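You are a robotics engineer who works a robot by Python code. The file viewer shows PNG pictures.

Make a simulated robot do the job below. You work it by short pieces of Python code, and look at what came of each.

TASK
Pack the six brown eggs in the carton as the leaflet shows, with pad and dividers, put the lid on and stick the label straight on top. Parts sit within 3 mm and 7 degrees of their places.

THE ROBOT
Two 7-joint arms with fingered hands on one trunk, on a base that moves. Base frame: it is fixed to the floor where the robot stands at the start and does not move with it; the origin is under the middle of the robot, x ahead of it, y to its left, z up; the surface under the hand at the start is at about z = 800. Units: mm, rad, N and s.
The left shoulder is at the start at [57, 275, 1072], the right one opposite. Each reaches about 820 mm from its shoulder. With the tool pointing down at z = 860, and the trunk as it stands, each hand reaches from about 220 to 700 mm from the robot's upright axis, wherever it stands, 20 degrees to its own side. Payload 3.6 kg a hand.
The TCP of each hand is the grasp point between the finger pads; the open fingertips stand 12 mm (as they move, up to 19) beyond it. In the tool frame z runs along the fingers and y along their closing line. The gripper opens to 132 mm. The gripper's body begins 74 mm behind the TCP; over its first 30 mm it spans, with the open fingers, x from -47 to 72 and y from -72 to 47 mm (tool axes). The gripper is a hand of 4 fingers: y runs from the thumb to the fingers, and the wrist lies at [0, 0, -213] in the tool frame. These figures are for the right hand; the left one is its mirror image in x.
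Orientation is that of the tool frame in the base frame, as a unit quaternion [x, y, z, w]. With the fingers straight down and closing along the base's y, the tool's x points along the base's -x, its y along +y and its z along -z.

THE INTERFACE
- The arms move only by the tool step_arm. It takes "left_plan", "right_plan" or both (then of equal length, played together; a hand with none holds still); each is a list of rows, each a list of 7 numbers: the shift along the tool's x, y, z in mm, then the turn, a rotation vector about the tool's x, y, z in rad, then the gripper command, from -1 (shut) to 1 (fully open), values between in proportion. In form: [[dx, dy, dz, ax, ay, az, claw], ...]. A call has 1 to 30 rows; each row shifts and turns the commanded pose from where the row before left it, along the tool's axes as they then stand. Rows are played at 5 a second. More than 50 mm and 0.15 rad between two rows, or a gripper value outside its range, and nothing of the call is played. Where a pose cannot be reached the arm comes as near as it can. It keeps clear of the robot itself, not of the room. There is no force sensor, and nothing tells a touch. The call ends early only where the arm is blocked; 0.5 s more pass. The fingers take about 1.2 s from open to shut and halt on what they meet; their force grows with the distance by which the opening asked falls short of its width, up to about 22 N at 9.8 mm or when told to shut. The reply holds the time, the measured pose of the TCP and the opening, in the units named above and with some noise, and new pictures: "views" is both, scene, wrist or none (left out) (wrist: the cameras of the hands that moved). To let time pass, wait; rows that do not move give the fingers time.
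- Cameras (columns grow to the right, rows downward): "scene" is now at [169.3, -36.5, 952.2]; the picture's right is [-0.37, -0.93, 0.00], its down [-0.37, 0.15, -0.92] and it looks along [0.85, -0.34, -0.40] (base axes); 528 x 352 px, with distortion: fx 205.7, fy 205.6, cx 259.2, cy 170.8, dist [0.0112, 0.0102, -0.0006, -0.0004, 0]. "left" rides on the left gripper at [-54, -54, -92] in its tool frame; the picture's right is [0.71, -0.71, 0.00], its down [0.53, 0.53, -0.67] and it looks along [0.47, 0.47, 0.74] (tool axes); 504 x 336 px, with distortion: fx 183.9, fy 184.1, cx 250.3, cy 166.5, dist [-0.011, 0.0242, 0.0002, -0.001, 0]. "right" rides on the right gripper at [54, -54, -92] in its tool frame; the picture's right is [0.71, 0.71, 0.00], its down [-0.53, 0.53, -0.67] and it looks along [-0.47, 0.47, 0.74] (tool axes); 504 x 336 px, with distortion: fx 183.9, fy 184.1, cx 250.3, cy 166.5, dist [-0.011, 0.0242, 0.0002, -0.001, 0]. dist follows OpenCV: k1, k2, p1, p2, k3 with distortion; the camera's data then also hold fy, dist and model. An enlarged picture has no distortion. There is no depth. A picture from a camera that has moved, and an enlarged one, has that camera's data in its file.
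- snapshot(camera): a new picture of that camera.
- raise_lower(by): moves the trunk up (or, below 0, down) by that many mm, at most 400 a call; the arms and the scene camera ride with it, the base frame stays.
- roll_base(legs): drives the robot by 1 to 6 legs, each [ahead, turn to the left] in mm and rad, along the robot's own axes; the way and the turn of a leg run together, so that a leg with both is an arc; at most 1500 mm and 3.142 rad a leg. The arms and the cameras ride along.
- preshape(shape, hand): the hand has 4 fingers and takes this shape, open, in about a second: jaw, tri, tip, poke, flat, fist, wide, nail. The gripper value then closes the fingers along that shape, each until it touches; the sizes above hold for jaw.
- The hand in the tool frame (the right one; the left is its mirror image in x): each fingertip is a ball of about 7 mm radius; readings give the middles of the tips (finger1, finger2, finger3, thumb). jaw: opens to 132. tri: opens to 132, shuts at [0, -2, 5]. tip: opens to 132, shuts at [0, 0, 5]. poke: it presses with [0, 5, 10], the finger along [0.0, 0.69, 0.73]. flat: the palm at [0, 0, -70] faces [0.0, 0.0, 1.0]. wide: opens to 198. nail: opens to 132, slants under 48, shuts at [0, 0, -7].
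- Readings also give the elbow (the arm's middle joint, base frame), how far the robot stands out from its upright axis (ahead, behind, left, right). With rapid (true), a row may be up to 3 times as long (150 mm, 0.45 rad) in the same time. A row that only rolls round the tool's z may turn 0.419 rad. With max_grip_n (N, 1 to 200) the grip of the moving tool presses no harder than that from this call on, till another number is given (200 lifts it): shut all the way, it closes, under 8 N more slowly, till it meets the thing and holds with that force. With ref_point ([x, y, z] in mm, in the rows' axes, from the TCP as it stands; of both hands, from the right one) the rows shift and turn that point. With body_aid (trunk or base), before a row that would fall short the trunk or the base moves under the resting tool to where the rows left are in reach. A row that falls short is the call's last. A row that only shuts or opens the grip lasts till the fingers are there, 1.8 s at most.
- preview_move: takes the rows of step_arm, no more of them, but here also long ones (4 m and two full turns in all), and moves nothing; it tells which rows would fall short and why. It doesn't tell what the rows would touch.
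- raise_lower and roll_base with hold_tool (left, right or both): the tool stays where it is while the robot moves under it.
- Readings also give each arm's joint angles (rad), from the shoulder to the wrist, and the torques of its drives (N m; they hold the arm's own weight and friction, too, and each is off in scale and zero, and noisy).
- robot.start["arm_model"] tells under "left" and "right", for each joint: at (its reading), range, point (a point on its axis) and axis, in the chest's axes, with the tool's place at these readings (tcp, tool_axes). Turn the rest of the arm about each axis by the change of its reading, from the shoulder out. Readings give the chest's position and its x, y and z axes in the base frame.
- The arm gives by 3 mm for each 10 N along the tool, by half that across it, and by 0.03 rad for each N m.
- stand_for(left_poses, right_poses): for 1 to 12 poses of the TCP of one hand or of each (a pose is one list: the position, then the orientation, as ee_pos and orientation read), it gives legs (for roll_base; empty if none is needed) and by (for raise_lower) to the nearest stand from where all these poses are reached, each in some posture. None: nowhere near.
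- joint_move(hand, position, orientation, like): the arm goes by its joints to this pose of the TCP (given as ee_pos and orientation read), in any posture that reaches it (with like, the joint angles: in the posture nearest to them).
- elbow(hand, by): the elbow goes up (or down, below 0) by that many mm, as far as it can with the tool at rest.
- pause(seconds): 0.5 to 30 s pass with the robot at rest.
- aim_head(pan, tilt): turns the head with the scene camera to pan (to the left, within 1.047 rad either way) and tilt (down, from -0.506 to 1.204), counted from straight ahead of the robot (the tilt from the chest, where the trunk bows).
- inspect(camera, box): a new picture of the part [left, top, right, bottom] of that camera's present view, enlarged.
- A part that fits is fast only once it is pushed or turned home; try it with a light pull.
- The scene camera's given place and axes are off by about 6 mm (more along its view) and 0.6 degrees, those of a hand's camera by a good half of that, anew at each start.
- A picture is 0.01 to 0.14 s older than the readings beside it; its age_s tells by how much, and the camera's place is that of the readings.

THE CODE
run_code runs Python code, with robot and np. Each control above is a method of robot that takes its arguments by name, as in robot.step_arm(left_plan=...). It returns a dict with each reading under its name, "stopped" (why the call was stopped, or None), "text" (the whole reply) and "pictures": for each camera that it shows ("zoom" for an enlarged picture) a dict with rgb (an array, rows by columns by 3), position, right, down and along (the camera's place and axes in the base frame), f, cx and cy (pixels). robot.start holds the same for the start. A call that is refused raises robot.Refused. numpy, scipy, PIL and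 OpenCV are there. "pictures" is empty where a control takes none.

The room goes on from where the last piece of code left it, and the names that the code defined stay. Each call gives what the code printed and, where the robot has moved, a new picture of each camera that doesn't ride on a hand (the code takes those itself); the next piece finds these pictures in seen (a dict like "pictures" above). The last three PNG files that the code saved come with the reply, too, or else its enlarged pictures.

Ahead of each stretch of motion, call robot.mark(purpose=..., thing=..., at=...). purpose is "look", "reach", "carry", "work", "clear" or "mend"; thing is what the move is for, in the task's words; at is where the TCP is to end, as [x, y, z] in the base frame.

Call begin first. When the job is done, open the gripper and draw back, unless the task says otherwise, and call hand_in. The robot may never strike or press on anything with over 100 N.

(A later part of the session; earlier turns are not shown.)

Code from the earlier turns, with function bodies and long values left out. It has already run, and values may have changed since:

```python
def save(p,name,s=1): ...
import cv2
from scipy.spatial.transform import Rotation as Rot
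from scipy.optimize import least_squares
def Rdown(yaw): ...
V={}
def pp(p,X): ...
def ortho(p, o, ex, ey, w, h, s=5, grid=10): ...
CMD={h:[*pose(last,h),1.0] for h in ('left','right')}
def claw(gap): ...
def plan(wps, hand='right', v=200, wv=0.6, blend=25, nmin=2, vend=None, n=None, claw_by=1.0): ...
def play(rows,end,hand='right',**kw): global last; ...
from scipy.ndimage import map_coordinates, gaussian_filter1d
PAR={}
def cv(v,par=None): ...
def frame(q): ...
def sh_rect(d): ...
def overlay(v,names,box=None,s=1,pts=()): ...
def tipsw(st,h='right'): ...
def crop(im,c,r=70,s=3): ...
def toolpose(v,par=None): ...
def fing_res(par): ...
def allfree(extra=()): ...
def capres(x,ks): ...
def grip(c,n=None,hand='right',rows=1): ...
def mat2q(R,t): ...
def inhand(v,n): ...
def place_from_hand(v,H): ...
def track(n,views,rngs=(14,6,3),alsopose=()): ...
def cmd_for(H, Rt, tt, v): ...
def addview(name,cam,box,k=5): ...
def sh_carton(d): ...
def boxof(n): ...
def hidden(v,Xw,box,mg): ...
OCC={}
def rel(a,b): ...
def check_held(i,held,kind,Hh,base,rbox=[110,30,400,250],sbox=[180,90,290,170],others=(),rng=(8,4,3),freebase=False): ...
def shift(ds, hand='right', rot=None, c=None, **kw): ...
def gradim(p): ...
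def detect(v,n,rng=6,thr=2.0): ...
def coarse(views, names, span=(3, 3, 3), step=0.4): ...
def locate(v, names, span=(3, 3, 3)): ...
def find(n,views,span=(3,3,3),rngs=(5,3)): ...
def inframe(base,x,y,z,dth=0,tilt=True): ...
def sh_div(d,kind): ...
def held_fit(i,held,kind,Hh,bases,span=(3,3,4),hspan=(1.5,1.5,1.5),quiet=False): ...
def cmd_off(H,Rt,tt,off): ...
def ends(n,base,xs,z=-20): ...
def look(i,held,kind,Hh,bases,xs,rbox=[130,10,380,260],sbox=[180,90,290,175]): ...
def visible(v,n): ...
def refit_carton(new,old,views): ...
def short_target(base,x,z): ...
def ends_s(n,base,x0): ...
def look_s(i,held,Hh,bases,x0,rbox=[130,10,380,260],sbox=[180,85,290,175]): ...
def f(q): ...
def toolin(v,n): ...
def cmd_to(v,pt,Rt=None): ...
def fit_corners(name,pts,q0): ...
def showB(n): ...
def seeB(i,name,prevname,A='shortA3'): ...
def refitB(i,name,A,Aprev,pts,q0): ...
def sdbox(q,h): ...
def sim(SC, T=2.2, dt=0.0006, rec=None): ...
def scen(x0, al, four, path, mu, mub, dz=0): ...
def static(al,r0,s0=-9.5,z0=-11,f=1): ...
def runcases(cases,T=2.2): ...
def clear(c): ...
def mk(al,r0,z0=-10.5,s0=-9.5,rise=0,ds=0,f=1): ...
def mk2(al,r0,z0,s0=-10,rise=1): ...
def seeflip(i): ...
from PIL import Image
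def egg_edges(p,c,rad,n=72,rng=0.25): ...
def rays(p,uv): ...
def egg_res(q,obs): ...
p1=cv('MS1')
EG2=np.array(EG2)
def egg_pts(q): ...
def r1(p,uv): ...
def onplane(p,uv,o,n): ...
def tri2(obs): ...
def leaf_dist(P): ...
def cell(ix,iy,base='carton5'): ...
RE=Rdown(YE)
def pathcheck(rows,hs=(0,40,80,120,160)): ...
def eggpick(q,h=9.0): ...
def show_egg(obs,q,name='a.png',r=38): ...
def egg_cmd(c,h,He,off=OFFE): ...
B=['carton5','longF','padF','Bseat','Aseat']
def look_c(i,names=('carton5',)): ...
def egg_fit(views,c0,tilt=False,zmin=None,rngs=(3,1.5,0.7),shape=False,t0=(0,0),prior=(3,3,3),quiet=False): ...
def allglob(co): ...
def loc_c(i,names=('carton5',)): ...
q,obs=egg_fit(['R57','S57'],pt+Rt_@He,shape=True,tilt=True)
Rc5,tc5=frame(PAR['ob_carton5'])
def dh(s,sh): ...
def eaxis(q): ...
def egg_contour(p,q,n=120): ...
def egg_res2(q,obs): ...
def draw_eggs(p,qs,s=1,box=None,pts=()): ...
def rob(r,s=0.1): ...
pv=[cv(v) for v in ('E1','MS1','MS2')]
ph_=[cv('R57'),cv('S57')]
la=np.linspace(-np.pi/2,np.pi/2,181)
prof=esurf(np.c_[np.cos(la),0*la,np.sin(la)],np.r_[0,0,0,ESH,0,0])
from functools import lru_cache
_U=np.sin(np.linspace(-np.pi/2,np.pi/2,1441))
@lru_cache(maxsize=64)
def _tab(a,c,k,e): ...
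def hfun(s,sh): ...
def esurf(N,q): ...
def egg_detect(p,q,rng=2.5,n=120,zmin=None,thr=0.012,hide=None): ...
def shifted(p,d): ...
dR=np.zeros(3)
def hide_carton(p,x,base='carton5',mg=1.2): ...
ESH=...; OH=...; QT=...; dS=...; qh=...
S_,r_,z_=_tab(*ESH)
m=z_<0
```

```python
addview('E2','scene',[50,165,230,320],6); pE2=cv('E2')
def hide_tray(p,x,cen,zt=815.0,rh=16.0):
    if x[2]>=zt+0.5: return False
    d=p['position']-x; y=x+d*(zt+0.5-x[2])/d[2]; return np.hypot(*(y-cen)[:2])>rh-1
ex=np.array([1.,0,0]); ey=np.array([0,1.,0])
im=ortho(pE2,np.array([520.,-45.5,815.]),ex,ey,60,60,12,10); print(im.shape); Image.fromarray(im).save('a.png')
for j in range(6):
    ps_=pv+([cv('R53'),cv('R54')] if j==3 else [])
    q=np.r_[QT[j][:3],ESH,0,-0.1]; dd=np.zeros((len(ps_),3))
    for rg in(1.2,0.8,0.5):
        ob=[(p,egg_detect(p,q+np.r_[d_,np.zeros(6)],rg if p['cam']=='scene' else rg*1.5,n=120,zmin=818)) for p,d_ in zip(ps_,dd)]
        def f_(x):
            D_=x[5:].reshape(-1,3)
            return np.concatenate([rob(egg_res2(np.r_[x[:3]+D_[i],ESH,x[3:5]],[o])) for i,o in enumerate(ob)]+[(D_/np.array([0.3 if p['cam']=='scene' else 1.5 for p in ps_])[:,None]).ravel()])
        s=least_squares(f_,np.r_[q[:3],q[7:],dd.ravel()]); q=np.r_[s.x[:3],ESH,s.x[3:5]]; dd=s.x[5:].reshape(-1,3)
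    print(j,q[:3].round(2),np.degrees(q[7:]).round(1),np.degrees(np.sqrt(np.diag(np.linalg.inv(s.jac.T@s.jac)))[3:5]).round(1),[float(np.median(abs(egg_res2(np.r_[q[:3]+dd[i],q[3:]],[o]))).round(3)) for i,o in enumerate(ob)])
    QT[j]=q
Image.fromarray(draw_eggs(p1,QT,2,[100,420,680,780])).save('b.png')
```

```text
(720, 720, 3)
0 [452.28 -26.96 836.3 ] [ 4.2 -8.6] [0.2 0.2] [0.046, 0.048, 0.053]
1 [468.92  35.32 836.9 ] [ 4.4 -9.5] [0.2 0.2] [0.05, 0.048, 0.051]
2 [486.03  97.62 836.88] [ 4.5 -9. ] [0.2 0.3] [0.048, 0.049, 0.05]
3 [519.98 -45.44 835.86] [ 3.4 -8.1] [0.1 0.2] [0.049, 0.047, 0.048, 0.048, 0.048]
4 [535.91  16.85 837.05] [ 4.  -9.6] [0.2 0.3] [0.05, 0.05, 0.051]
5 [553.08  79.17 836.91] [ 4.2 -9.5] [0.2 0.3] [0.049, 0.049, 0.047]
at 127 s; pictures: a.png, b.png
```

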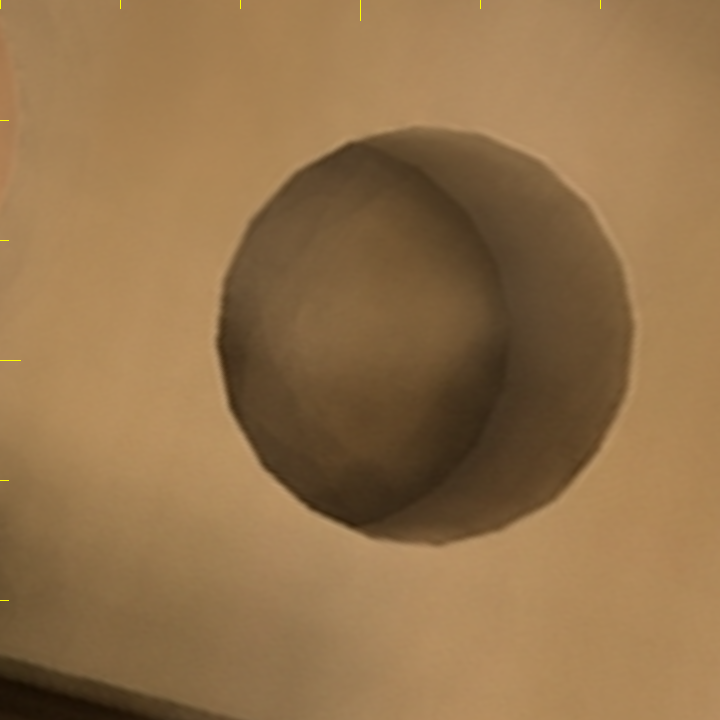

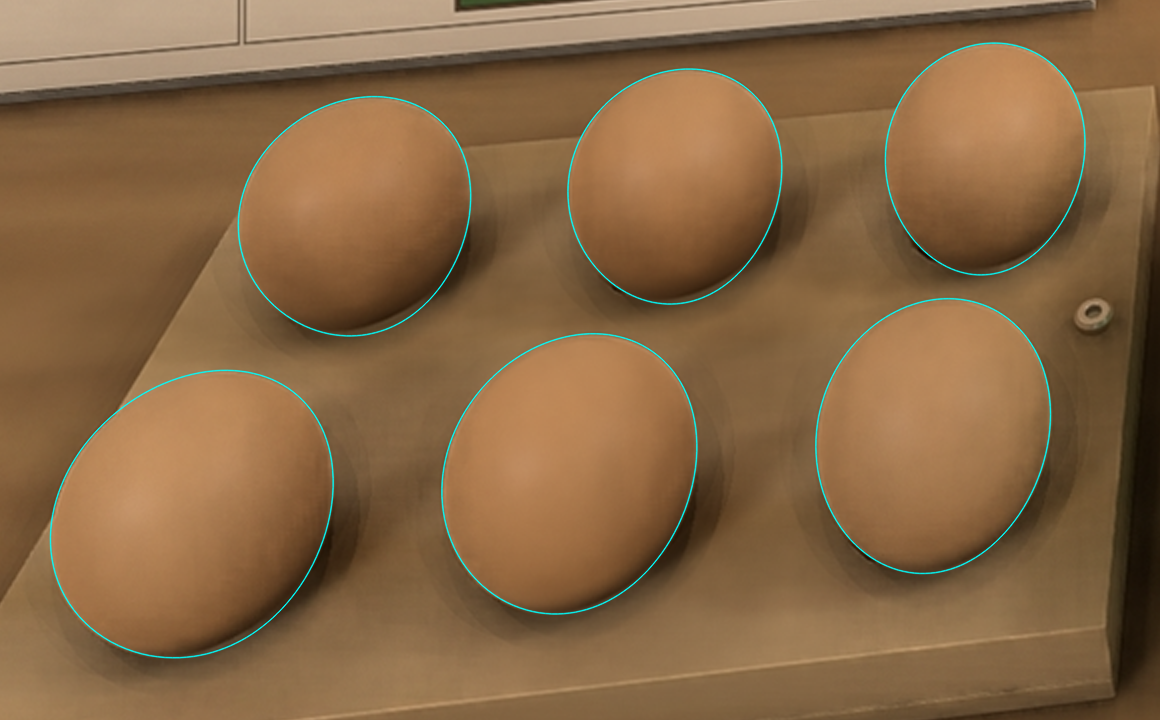

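```python
tT=np.radians([4.0,-9.3])
pvs=[pv+[pE2] if j!=3 else pv for j in range(6)]
for rg in (0.8,0.5):
    OT=[[(p,egg_detect(p,e,rg,n=120,zmin=818.5)) for p in pv] for e in QT]
    OH=[(p,egg_detect(p,qh+np.r_[dd,np.zeros(6)],rg,n=180,hide=hide_carton)) for p,dd in zip(ph_,(dR,dS))]
    def f_(x):
        sh=x[:4]; r=[rob(egg_res2(np.r_[x[4:7],sh,x[7:9]],OH[:1])),rob(egg_res2(np.r_[x[4:7]+x[27:30],sh,x[7:9]],OH[1:])),x[27:30]/0.7,[x[3]/0.03]]
        for j in range(6): r.append(rob(egg_res2(np.r_[x[9+3*j:12+3*j],sh,x[30:32]],OT[j]))*.6)
        return np.concatenate(r)
    x=least_squares(f_,np.r_[ESH,qh[:3],qh[7:],np.concatenate([e[:3] for e in QT]),dS,tT],x_scale='jac',jac='3-point').x
    ESH=x[:4]; qh=np.r_[x[4:7],ESH,x[7:9]]; tT=x[30:32]; QT=[np.r_[x[9+3*j:12+3*j],ESH,tT] for j in range(6)]; dS=x[27:30]
    print(np.round(ESH,3),'up',hfun(1,ESH).round(2),'down',hfun(-1,ESH).round(2),np.round(qh[:3],2),np.degrees(qh[7:]).round(1),'tray',np.degrees(tT).round(1),dS.round(2),np.median(abs(egg_res2(qh,OH[:1]))).round(3),[float(np.median(abs(egg_res2(QT[j],OT[j]))).round(3)) for j in range(6)])
print(np.round([e[:3] for e in QT],2))
S_,r_,z_=_tab(*ESH); m=z_<0; print('z at r=11.9',np.interp(11.9,r_[m],z_[m]),'r at tip+6',np.interp(z_[0]+6,z_[m],r_[m]))
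pt,Rt_=toolpose('R57'); print('egg in tool',Rt_.T@(qh[:3]-pt),Rt_.T@eaxis(qh),'in cell',Rc5.T@(qh[:3]-cell(-1,1)))
```

```text
[20.929 27.707  0.17   0.015] up 23.13 down 32.28 [ 692.83 -181.36  840.8 ] [ 2.1 -8. ] tray [ 4.2 -9.2] [ 0.41 -0.27  0.32] 0.045 [0.066, 0.074, 0.071, 0.063, 0.067, 0.068]
[20.928 27.73   0.172  0.015] up 23.09 down 32.37 [ 692.83 -181.35  840.8 ] [ 2.  -8.1] tray [ 4.2 -9.2] [ 0.36 -0.26  0.36] 0.043 [0.053, 0.058, 0.055, 0.055, 0.053, 0.053]
[[452.72 -26.93 835.55]
 [469.86  35.63 835.58]
 [486.7   98.02 835.93]
 [520.48 -45.46 835.25]
 [537.07  17.07 835.73]
 [554.1   79.56 835.8 ]]
z at r=11.9 -25.560296981816144 r at tip+6 11.206405546744122
egg in tool [-1.296  0.636 16.605] [ 0.15   0.012 -0.989] in cell [-0.459 -0.474 14.384]
at 127 s; pictures: none, as the robot has not moved
```

```python
def upright(a):
    v=np.cross(a,[0,0,1.]); return Rot.from_rotvec(v/max(np.linalg.norm(v),1e-9)*np.arccos(a[2])).as_matrix()
def egg_move(v,q,target,dyaw=0.,gain=1.0):
    """command pose that puts the egg (seen as q in view v) upright with its centre at target"""
    pt,Rt=toolpose(v); pc,Rc=V[v][0]['cmd'][:2]
    U=Rot.from_rotvec([0,0,dyaw]).as_matrix()@Rot.from_rotvec(gain*Rot.from_matrix(upright(eaxis(q))).as_rotvec()).as_matrix()
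    return target-U@(q[:3]-pt)-(pt-pc),U@Rc
def egg_fit(views,c0,t0=(0,0),zmin=None,rngs=(2.5,1.2,0.6),hide=None,st=0.15,quiet=False,sv=0.4):
    ps_=[cv(v) for v in views]; q=np.r_[c0,ESH,t0].astype(float); c0=np.array(c0,float); t0=np.array(t0,float); dd=np.zeros((len(ps_),3))
    for rg in rngs:
        ob=[(p,egg_detect(p,q+np.r_[d_,np.zeros(6)],rg,n=150,zmin=zmin,hide=hide)) for p,d_ in zip(ps_,dd)]
        sg=0.3 if rg>2 else 0.1; stt=min(st,0.01) if rg>2 else st
        def f_(x):
            D_=np.vstack([np.zeros(3),x[5:].reshape(-1,3)])
            return np.concatenate([rob(egg_res2(np.r_[x[:3]+D_[i],ESH,x[3:5]],[o]),sg) for i,o in enumerate(ob) if len(o[1])]+[x[5:]/sv,(x[:3]-c0)/3,(x[3:5]-t0)/stt])
        s=least_squares(f_,np.r_[q[:3],q[7:],dd[1:].ravel()]); q=np.r_[s.x[:3],ESH,s.x[3:5]]; dd=np.vstack([np.zeros(3),s.x[5:].reshape(-1,3)])
    ob=[(shifted(o[0],-d_),o[1]) for o,d_ in zip(ob,dd)]
    if not quiet: print('egg',q[:3].round(2),'tilt deg',np.degrees(q[7:]).round(1),'+-',np.degrees(np.sqrt(np.diag(np.linalg.inv(s.jac.T@s.jac)))[3:5]).round(1),'n',[len(o[1]) for o in ob],'med',[float(np.median(abs(egg_res2(q,[o]))).round(3)) for o in ob if len(o[1])],'dv',dd[1:].round(2).tolist())
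    return q,ob
def tilt_of(a): return np.array([-np.arcsin(a[1]),np.arctan2(a[0],a[2])])
def egg_at_cell(i,HE,c,new=True):
    if new:
        addview('R%d'%i,'right',[110,0,400,260],5); addview('S%d'%i,'scene',[180,85,290,175],6)
    loc_c(i,['carton5','Bseat','Aseat'])
    pt,Rt=toolpose('R%d'%i)
    q,ob=egg_fit(['R%d'%i,'S%d'%i],pt+Rt@HE[0],tilt_of(Rt@HE[1]),hide=hide_all); show_egg(ob,q)
    Hn=(Rt.T@(q[:3]-pt),Rt.T@eaxis(q)); tip=q[:3]-eaxis(q)*27
    print('in tool',Hn[0].round(2),Hn[1].round(3),'true-cmd',(pt-CMD['right'][0]).round(2),'\ncentre in cell',(Rc5.T@(q[:3]-c)).round(2),'at pad level',(Rc5.T@(tip-c)).round(2)[:2])
    return q,Hn
PLACED=[]
def hide_all(p,x):
    if hide_carton(p,x): return True
    d=p['position']-x; d/=np.linalg.norm(d)
    for e in PLACED:
        m=e[:3]-x; t=m@d
        if t>8 and np.linalg.norm(m-t*d)<24 and np.linalg.norm(m)>26: return True
    return False
HE=(Rt_.T@(qh[:3]-pt),Rt_.T@eaxis(qh)); c=cell(-1,1)
pc,Rc_=egg_move('R57',qh,c+[0,0,13],dyaw=-0.6)
rows,end=plan([(pc,Rc_,None)],wv=0.6); print(np.round(rows,2)); print(pathcheck(rows,hs=(0,60,120,180,213)))
print(robot.preview_move(right_plan=rows)['text'][:100]); print('wrist',pc-Rc_[:,2]*213)
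```

```text
[[-0.13 -0.1   0.1  -0.    0.01  0.04 -1.  ]
 [-0.28 -0.2   0.21 -0.01  0.02  0.09 -1.  ]
 [-0.31 -0.17  0.21 -0.01  0.02  0.09 -1.  ]
 [-0.32 -0.15  0.2  -0.01  0.02  0.09 -1.  ]
 [-0.34 -0.12  0.19 -0.01  0.02  0.09 -1.  ]
 [-0.35 -0.09  0.18 -0.01  0.02  0.09 -1.  ]
 [-0.26 -0.04  0.12 -0.01  0.02  0.07 -1.  ]
 [-0.11 -0.01  0.05 -0.    0.01  0.03 -1.  ]]
[[ 693 -182  856   73    0]
 [ 694 -182  856   72    0]
 [ 694 -182  856   72    0]
 [ 694 -182  856   73    0]
 [ 695 -182  855   74    0]
 [ 695 -183  855   76    0]
 [ 695 -183  855   77    0]
 [ 695 -183  855   78    0]]
every row is in reach
right fingertips at the last pose, as now bent (base frame): [[672.0, -177.0, 
wrist [ 724.344 -193.578 1065.722]
at 127 s; pictures: scene
```

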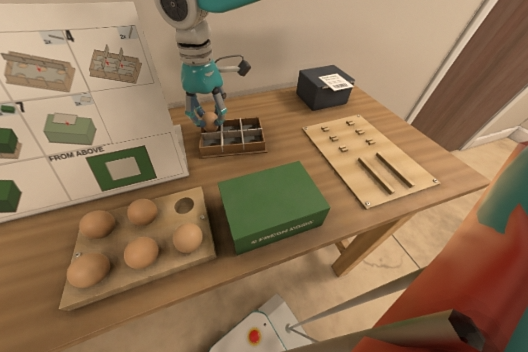

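```python
r=play(rows,end)
q,HE=egg_at_cell(58,HE,c); save(V['S58'][0],'b.png',2)
```

```text
t 128.7 stopped None | pos [ 695.1 -185.2  856.5] err [-0.3 -2.5  1.5] roterr [-0.     0.004 -0.   ] gap 34.2
  tips [[23.3, 0.2, 5.1], [-0.2, 23.5, 5.4], [-25.1, 0.0, 4.9], [0.1, -22.9, 4.5]] q [1.108, 0.4, -1.173, 0.782, 1.379, -1.389, -0.731] elbow [477.7, -318.7, 1158.3]
["right joints allow a turn about the tool's z of: [3.665, -2.269]"]
R58 [ 0.377  0.073  0.75   0.002  0.003 -0.001]
S58 [-0.193  0.396 -0.116 -0.001 -0.     0.001]
egg [ 692.83 -182.82  840.12] tilt deg [ 0.4 -1.4] +- [0.2 0.3] n [84, 74] med [0.05, 0.045] dv [[0.25, -0.08, -0.06]]
in tool [-1.06  0.37 16.23] [ 0.172 -0.009 -0.985] true-cmd [-1.31 -0.95  1.34] 
centre in cell [ 0.84  0.2  13.71] at pad level [0.37 0.71]
at 129 s; pictures: scene, a.png, b.png
```

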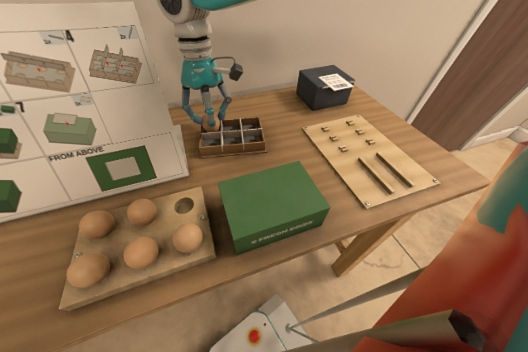

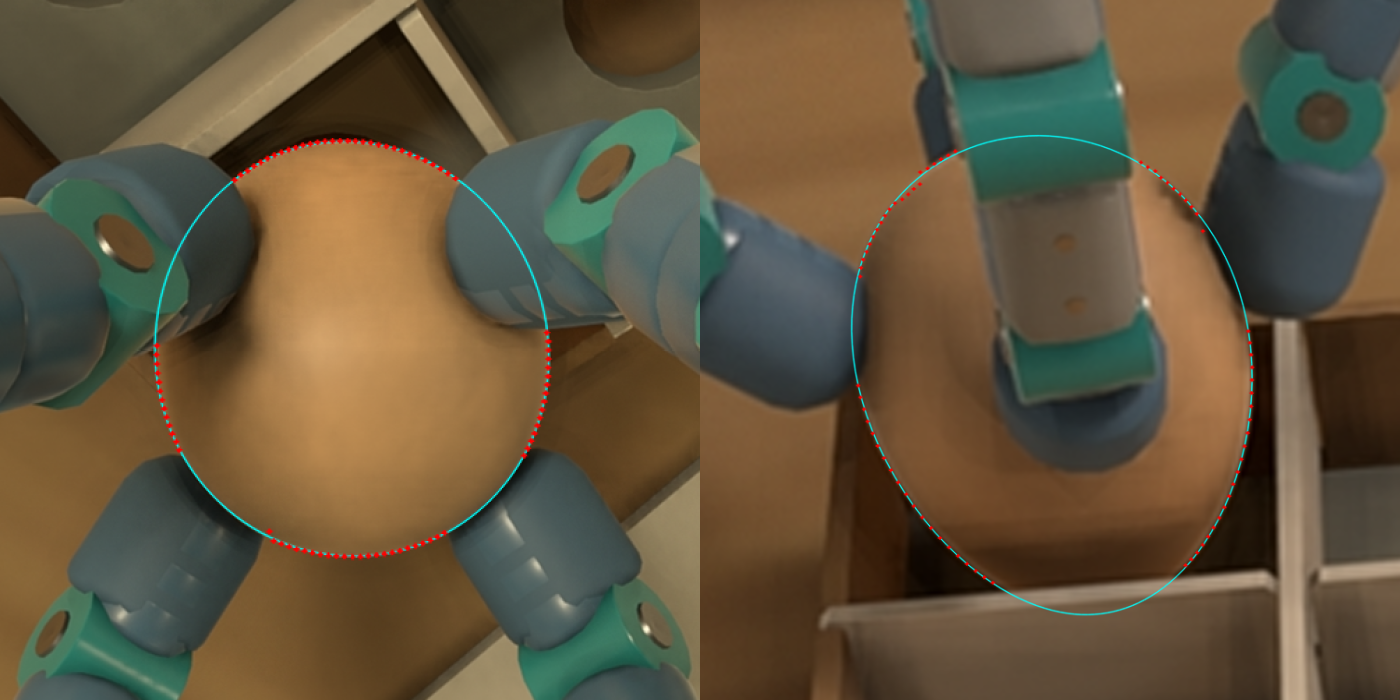

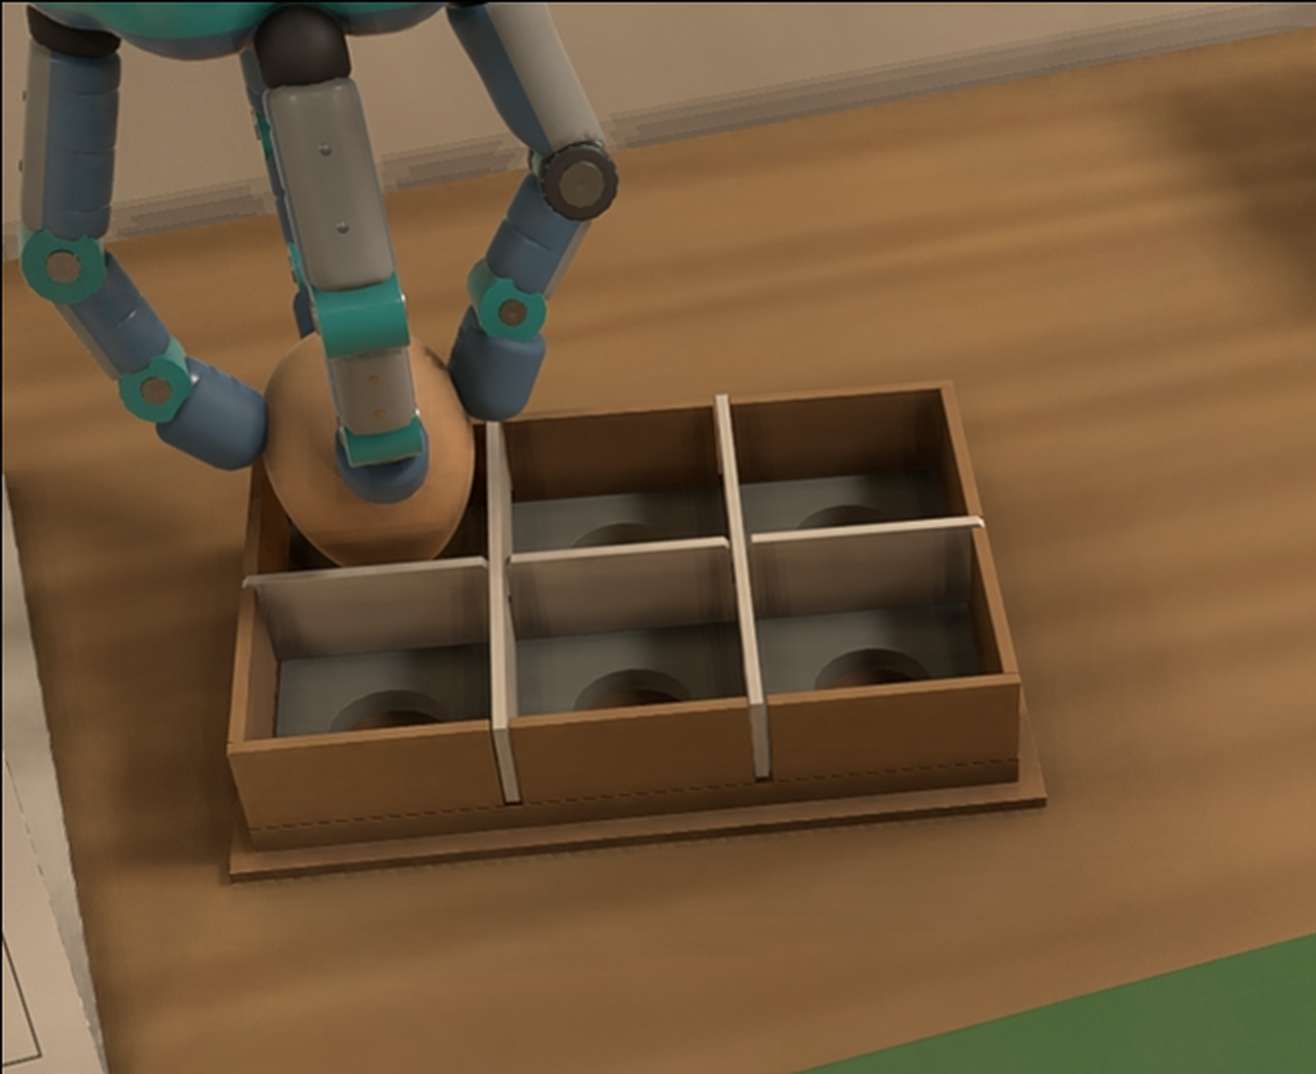

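```python
pc,Rc_=egg_move('R58',q,c+[0,0,5.9],gain=0.9)
rows,end=plan([(pc,Rc_,None)],n=4); print(robot.preview_move(right_plan=rows)['text'][:60])
r=play(rows,end)
q,HE=egg_at_cell(59,HE,c)
```

```text
every row is in reach
right fingertips at the last pose, as 
t 129.9 stopped None | pos [ 695.  -184.4  848.5] err [-0.9 -2.6  1.3] roterr [-0.005  0.003  0.001] gap 34.2
  tips [[23.3, 0.2, 5.1], [-0.2, 23.5, 5.4], [-25.1, 0.0, 4.9], [0.1, -22.9, 4.5]] q [1.117, 0.349, -1.176, 0.681, 1.382, -1.393, -0.778] elbow [479.6, -300.7, 1154.1]
["right joints allow a turn about the tool's z of: [3.84, -2.094]"]
R59 [1.718 0.441 1.191 0.    0.003 0.001]
S59 [-0.241  0.382 -0.178 -0.001 -0.001  0.001]
egg [ 692.9  -181.61  832.2 ] tilt deg [-0.3  0.7] +- [0.3 0.4] n [93, 58] med [0.048, 0.056] dv [[-0.05, -0.0, -0.09]]
in tool [-1.19  0.48 16.37] [ 0.158  0.003 -0.987] true-cmd [-1.63 -0.68  1.39] 
centre in cell [-0.26 -0.3   5.78] at pad level [ 0.01 -0.53]
at 130 s; pictures: scene, a.png
```

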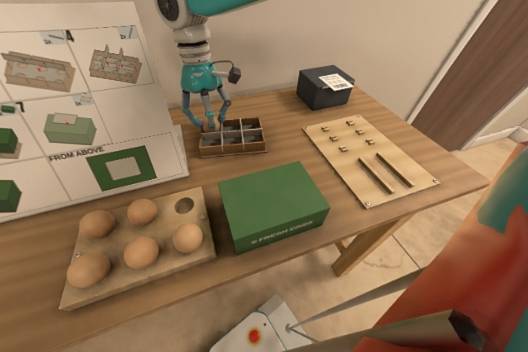

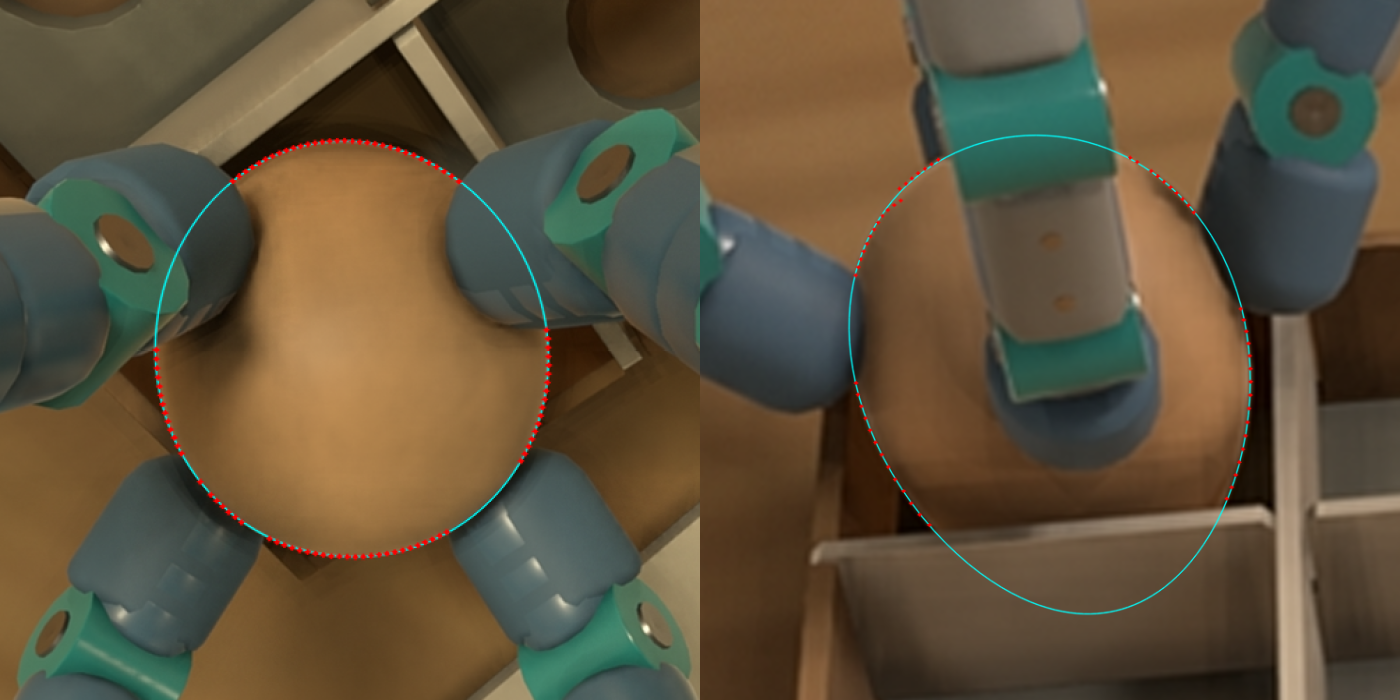

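```python
robot.mark(purpose='clear',thing='egg 1',at=[690.,-186.,885.])
r=grip(claw(48))
q,HE_=egg_at_cell(60,HE,c); save(V['R60'][0],'b.png')
```

```text
t 131.0 stopped None | pos [ 695.3 -182.4  847.9] err [-0.6 -0.6  0.7] roterr [-0.005  0.003  0.001] gap 50.4
  tips [[30.3, -0.3, 5.0], [0.2, 31.5, 5.1], [-31.0, -0.1, 4.7], [0.0, -31.9, 5.5]] q [1.117, 0.346, -1.176, 0.677, 1.382, -1.391, -0.78] elbow [478.2, -302.4, 1154.1]
["right joints allow a turn about the tool's z of: [3.84, -2.094]"]
R60 [ 1.343  0.261  0.703  0.001  0.004 -0.   ]
S60 [-0.21   0.356 -0.165 -0.001 -0.001  0.001]
egg [ 697.43 -180.16  831.47] tilt deg [-2.5  9.3] +- [0.2 0.2] n [138, 76] med [0.04, 0.091] dv [[0.2, -0.29, -0.08]]
in tool [-5.26  2.81 15.69] [ 0.024  0.081 -0.996] true-cmd [-1.74 -0.25  0.68] 
centre in cell [-3.64  3.06  5.05] at pad level [-0.61 -0.28]
at 131 s; pictures: scene, a.png, b.png
```

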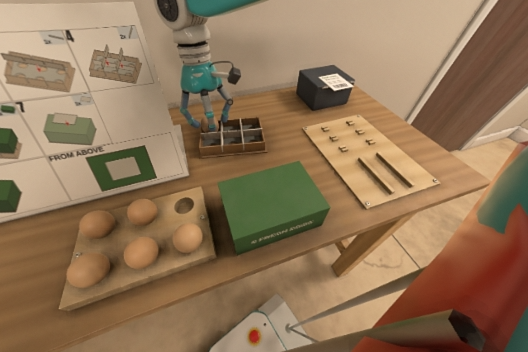

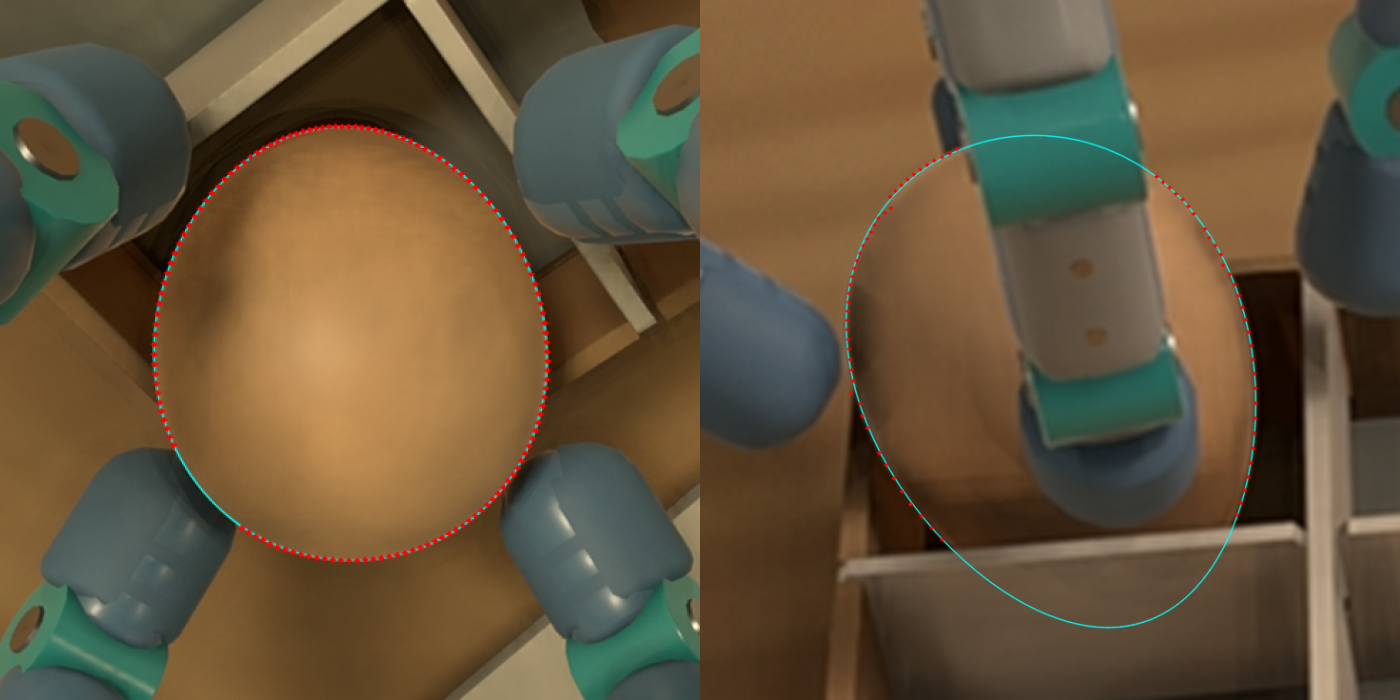

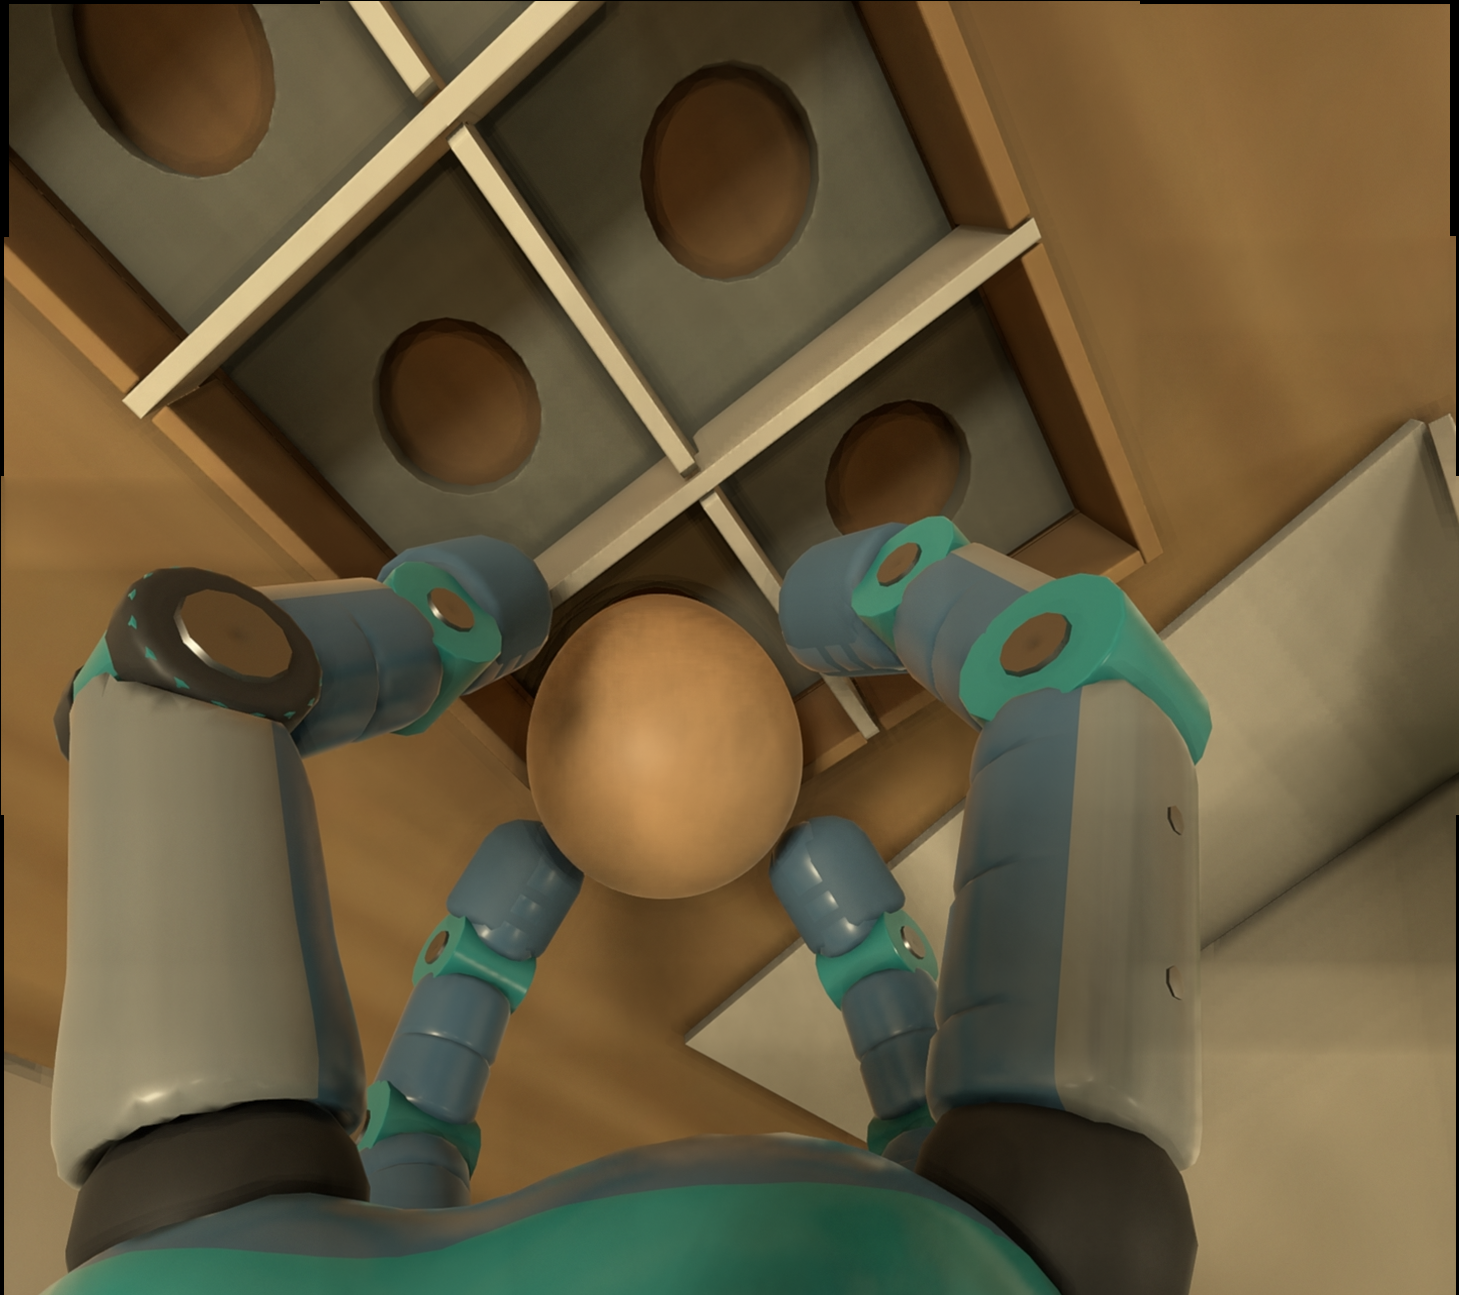

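```python
def holes(v,cells,base='carton5',show=None):
    """fit the pad's hole rims (top face) in view v; offsets in carton axes"""
    p=cv(v); Rc,tc=frame(PAR['ob_'+base]); g=p['rgb'].astype(np.float32); ims=[]
    for ix,iy in cells:
        c=cell(ix,iy,base)+[0,0,-20.2]; pts=[]; ss=np.linspace(10,13.8,77)
        for ph in np.linspace(0,2*np.pi,96,endpoint=False):
            u=Rc@np.array([np.cos(ph),np.sin(ph),0]); x=c+11.9*u
            if hide_carton(p,x,base,0.5): continue
            uv=pp(p,c+ss[:,None]*u)
            if uv.min()<3 or uv[:,0].max()>g.shape[1]-3 or uv[:,1].max()>g.shape[0]-3: continue
            col=np.stack([map_coordinates(g[...,k],[uv[:,1],uv[:,0]],order=1) for k in range(3)],1)
            gr=np.linalg.norm(gaussian_filter1d(col,2.5,axis=0,order=1),axis=1)*np.exp(-.5*((ss-11.9)/2)**2); i=gr[4:-4].argmax()+4
            pts.append(ss[i]*np.array([np.cos(ph),np.sin(ph)]))
        pts=np.array(pts)
        if len(pts)<30: continue
        s=least_squares(lambda x:np.linalg.norm(pts-x[:2],axis=1)-x[2],[0,0,11.9],loss='cauchy',f_scale=0.08)
        print(v,(ix,iy),s.x.round(2),len(pts),np.median(abs(s.fun)).round(3))
        if show: ims.append(ortho(p,c,Rc[:,0],Rc[:,1],52,52,9,10))
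    if show: Image.fromarray(np.hstack(ims)).save(show)
for v in ('R57','R58','R59','R60'): holes(v,[(0,1),(0,-1)],show='a.png' if v=='R60' else None)
holes('R60',[(-1,-1),(1,1)])
```

```text
R57 (0, 1) [-0.05 -0.29 11.86] 96 0.032
R57 (0, -1) [ 0.08 -0.25 11.9 ] 96 0.04
R58 (0, 1) [-0.03 -0.44 11.85] 96 0.04
R58 (0, -1) [ 0.06 -0.32 11.88] 96 0.042
R59 (0, 1) [-0.17 -0.3  11.86] 96 0.044
R59 (0, -1) [-0.01 -0.21 11.89] 96 0.04
R60 (0, 1) [-0.17 -0.32 11.86] 96 0.037
R60 (0, -1) [-0.03 -0.22 11.88] 96 0.044
R60 (-1, -1) [ 0.02 -0.38 11.89] 96 0.058
R60 (1, 1) [-0.32 -0.21 11.88] 57 0.042
at 131 s; pictures: a.png
```

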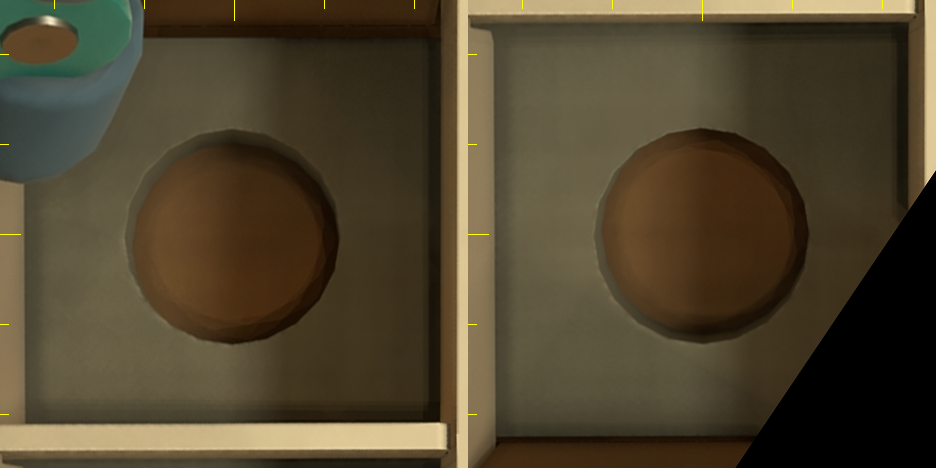

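```python
PLACED=[q.copy()]
RP=Rot.from_rotvec([tT[0],tT[1],0]).as_matrix()@RE
OFFP=np.array([-0.8,-1.0,1.7]); EZ=15.0
def pick_pose(j,back=0.): return QT[j][:3]-RP[:,2]*(EZ+back)-OFFP
p0=CMD['right'][0].copy(); j=4
wps=[(p0+[0,0,26],None,None),(p0+[-26,-8,52],Rdown(-0.15),claw(54)),(np.array([588,-148,905.]),Rdown(0.15),claw(56)),(pick_pose(j,52)+[0,-12,0],RP,claw(56)),(pick_pose(j,22),RP,claw(56))]
rows,end=plan(wps,v=200,blend=15); print(pathcheck(rows,hs=(0,50,100,150,213))); print(robot.preview_move(right_plan=rows)['text'][:100])
```

```text
[[ 696 -182  858   76   48]
 [ 692 -183  876   77   48]
 [ 680 -187  889   81   51]
 [ 664 -186  899   86   54]
 [ 636 -172  902   79   54]
 [ 607 -158  904   76   55]
 [ 584 -137  905   76   56]
 [ 570 -105  904   74   56]
 [ 557  -73  902   86   56]
 [ 544  -40  901  104   56]
 [ 532  -11  900  121   56]
 [ 529    6  890  123   56]
 [ 531   12  877  117   56]
 [ 532   15  870  114   56]]
every row is in reach
right fingertips at the last pose, as now bent (base frame): [[504.0, 5.0, 861
at 131 s; pictures: scene
```

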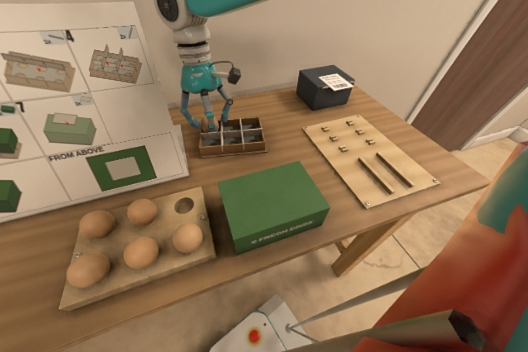

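```python
robot.mark(purpose='reach',thing='egg 2',at=[float(x) for x in pick_pose(j)])
r=play(rows,end)
def egg_in_tray(i,j):
    addview('R%d'%i,'right',[170,80,330,240],5)
    q,ob=egg_fit(['R%d'%i],QT[j][:3],tT,zmin=818,st=0.03); show_egg(ob,q)
    pt,Rt=toolpose('R%d'%i); Hn=(Rt.T@(q[:3]-pt),Rt.T@eaxis(q)); print('in tool',Hn[0].round(2),Hn[1].round(3))
    return q,Hn,Rt
q,HE,Rt_=egg_in_tray(61,j)
def carton_eggs(i,cells,qs):
    v='S%d'%i; addview(v,'scene',[180,85,290,175],6); OCC[v]=list(B); locate(v,['carton5','Bseat','Aseat'],(3,3,3))
    for c_,e in zip(cells,qs):
        q,ob=egg_fit([v],e[:3],e[7:],hide=hide_all,st=0.1); print('   in cell',(Rc5.T@(q[:3]-cell(*c_))).round(2))
    save(V[v][0],'b.png',2)
carton_eggs(61,[(-1,1)],PLACED)
```

```text
t 134.1 stopped None | pos [531.5  15.1 870.9] err [-0.4 -0.3  0.4] roterr [-0.     0.002 -0.004] gap 56.6
  tips [[33.8, -0.4, 5.2], [0.5, 34.2, 5.2], [-34.4, -0.1, 4.7], [0.6, -34.5, 4.6]] q [1.1, 0.274, -1.421, 1.616, 0.935, -1.367, -0.279] elbow [472.0, -284.2, 1136.8]
["right joints allow a turn about the tool's z of: [3.491, -2.967]"]
egg [537.54  17.6  835.75] tilt deg [ 3.9 -8.9] +- [0.3 0.3] n [139] med [0.047] dv []
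in tool [-1.23 -0.86 37.39] [-0.003  0.003 -1.   ]
egg [ 696.96 -179.81  832.72] tilt deg [-4.3  9. ] +- [0.4 0.9] n [103] med [0.013] dv []
   in cell [-3.73  2.47  6.3 ]
at 134 s; pictures: scene, a.png, b.png
```

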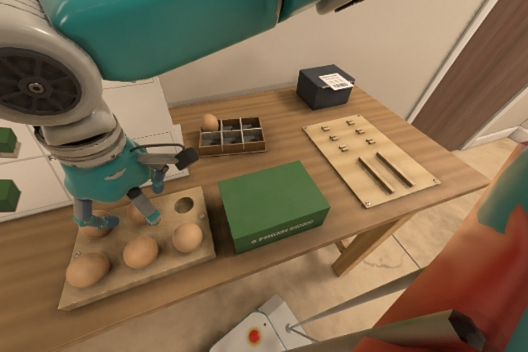

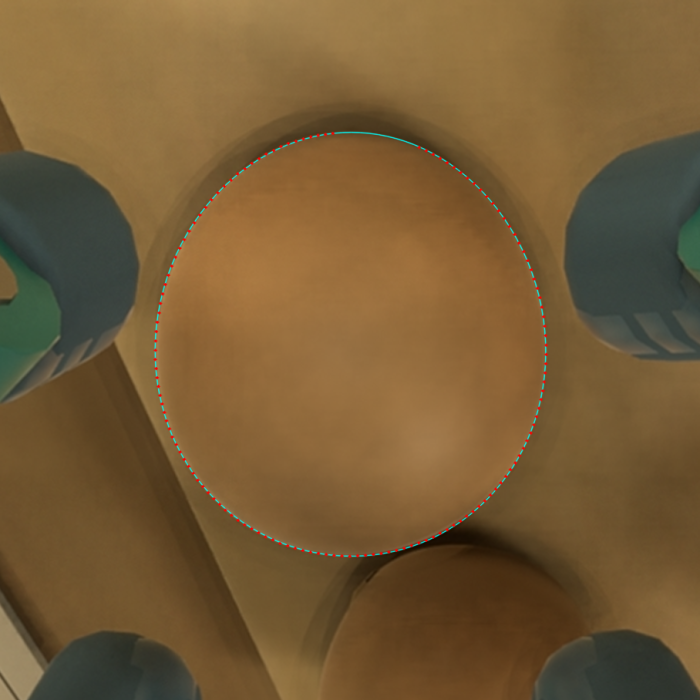

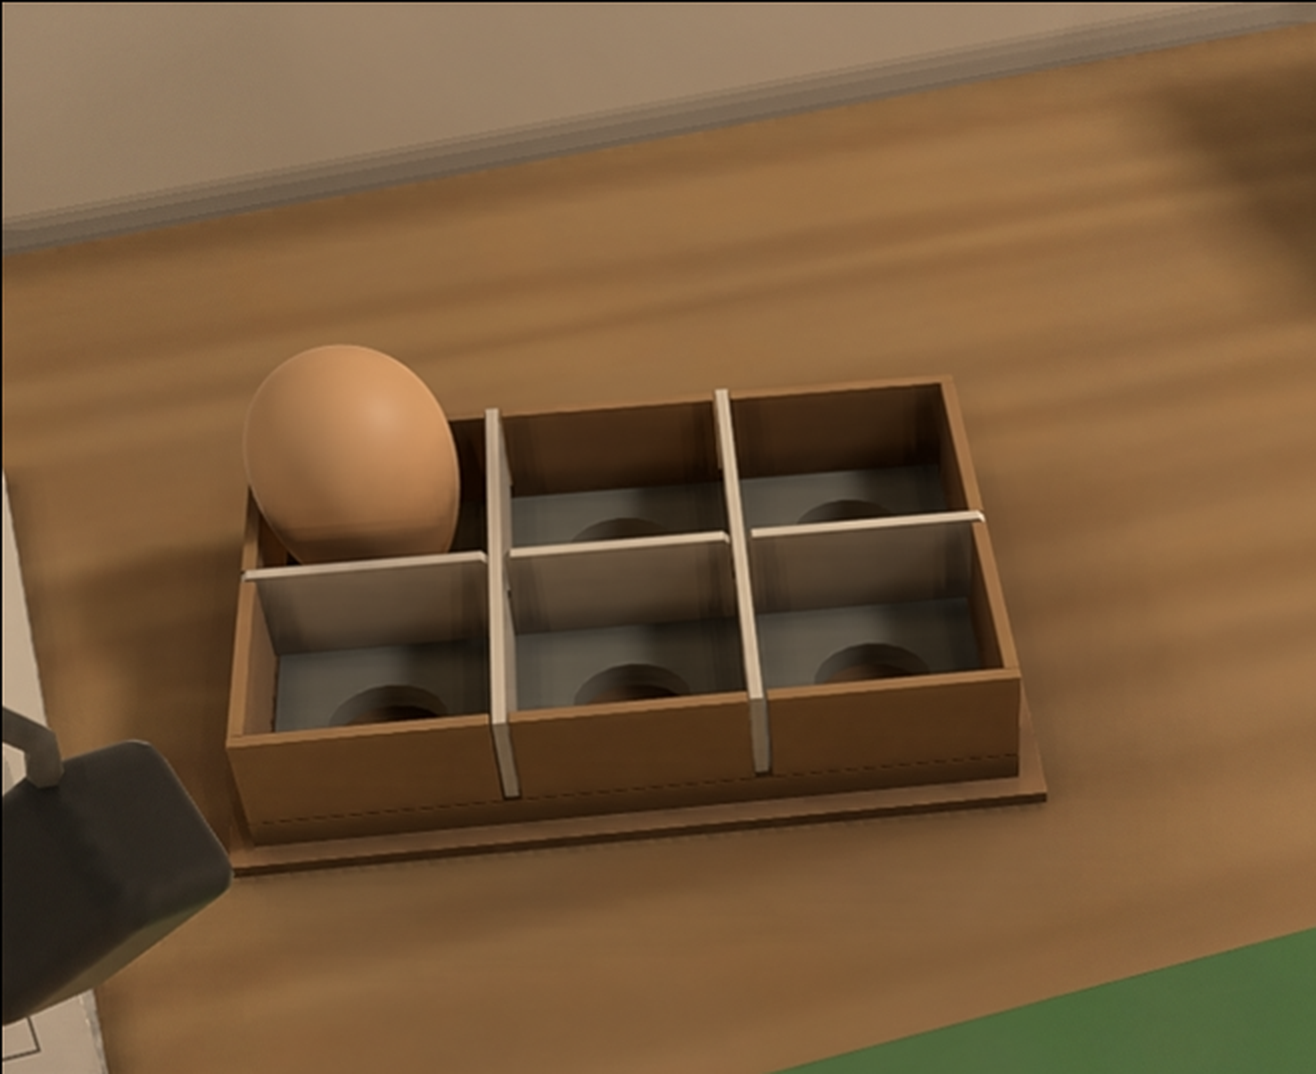

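```python
def descend_close(HE,Rt,n=5):
    d=HE[0]-[0,0,EZ]; dl=Rt@(d*[1,1,0]); dz=Rt@(d*[0,0,1])
    shift([dl*0.7+dz*.35,dl+dz*.78,dl+dz]); return grip(-1,n)
r=descend_close(HE,Rt_)
q,HE,Rt_=egg_in_tray(62,j)
c=cell(-1,-1)
def carry_plan(q,v,c,h,via):
    pc,Rc_=egg_move(v,q,c+[0,0,h]); pt,Rt=toolpose(v); cm=V[v][0]['cmd']
    pc=pc+(pt-cm[0])-np.array([-1.4,-0.6,1.3]); p0=CMD['right'][0].copy(); ax_=eaxis(q)
    wps=[(p0+ax_*20,None,None),(p0+ax_*20+[0,-4,38],None,None)]+[(np.array(w,float),Rc_,None) for w in via]+[(pc+[-8,-5,52],Rc_,None),(pc+[0,0,24],None,None),(pc,None,None)]
    return plan(wps,v=165,blend=15)
rows,end=carry_plan(q,'R62',c,13,[(566,-110,910),(600,-160,910)]); print(pathcheck(rows,hs=(0,50,100,150,213))); print(robot.preview_move(right_plan=rows)['text'][:100])
```

```text
t 135.2 stopped None | pos [537.5  15.4 850.1] err [ 0.6 -1.1  1.5] roterr [-0.     0.002 -0.004] gap 56.6
  tips [[33.8, -0.4, 5.2], [0.5, 34.2, 5.2], [-34.4, -0.1, 4.7], [0.6, -34.5, 4.6]] q [1.075, 0.253, -1.44, 1.546, 0.913, -1.319, -0.309] elbow [467.1, -279.3, 1125.1]
["right joints allow a turn about the tool's z of: [3.316, -2.967]"]
t 137.1 stopped None | pos [537.2  15.9 850.6] err [ 0.3 -0.6  2. ] roterr [-0.     0.002 -0.004] gap 36.7
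  tips [[23.0, 0.2, 4.6], [-0.4, 25.2, 5.2], [-25.1, 0.4, 5.3], [-0.6, -23.1, 3.9]] q [1.075, 0.253, -1.44, 1.548, 0.915, -1.319, -0.309] elbow [467.1, -279.3, 1125.1]
["right joints allow a turn about the tool's z of: [3.316, -2.967]"]
egg [539.06  18.5  834.68] tilt deg [ 3.6 -7.7] +- [0.5 1.1] n [70] med [0.047] dv []
in tool [-0.51  0.08 15.76] [-0.024  0.002 -1.   ]
[[ 536   16  857  105    0]
 [ 534   14  876  114    0]
 [ 535    9  901  124    0]
 [ 541  -13  907  116    0]
 [ 548  -41  908  104    0]
 [ 555  -68  909   91    0]
 [ 562  -95  910   83    0]
 [ 573 -121  910   79    0]
 [ 589 -144  910   78    0]
 [ 609 -160  909   78    0]
 [ 636 -163  905   71    0]
 [ 648 -161  888   66    0]
 [ 650 -160  871   64    0]
 [ 651 -159  859   65    0]
 [ 651 -159  854   65    0]]
every row is in reach
right fingertips at the last pose, as now bent (base frame): [[628.0, -168.0,
at 137 s; pictures: scene, a.png
```

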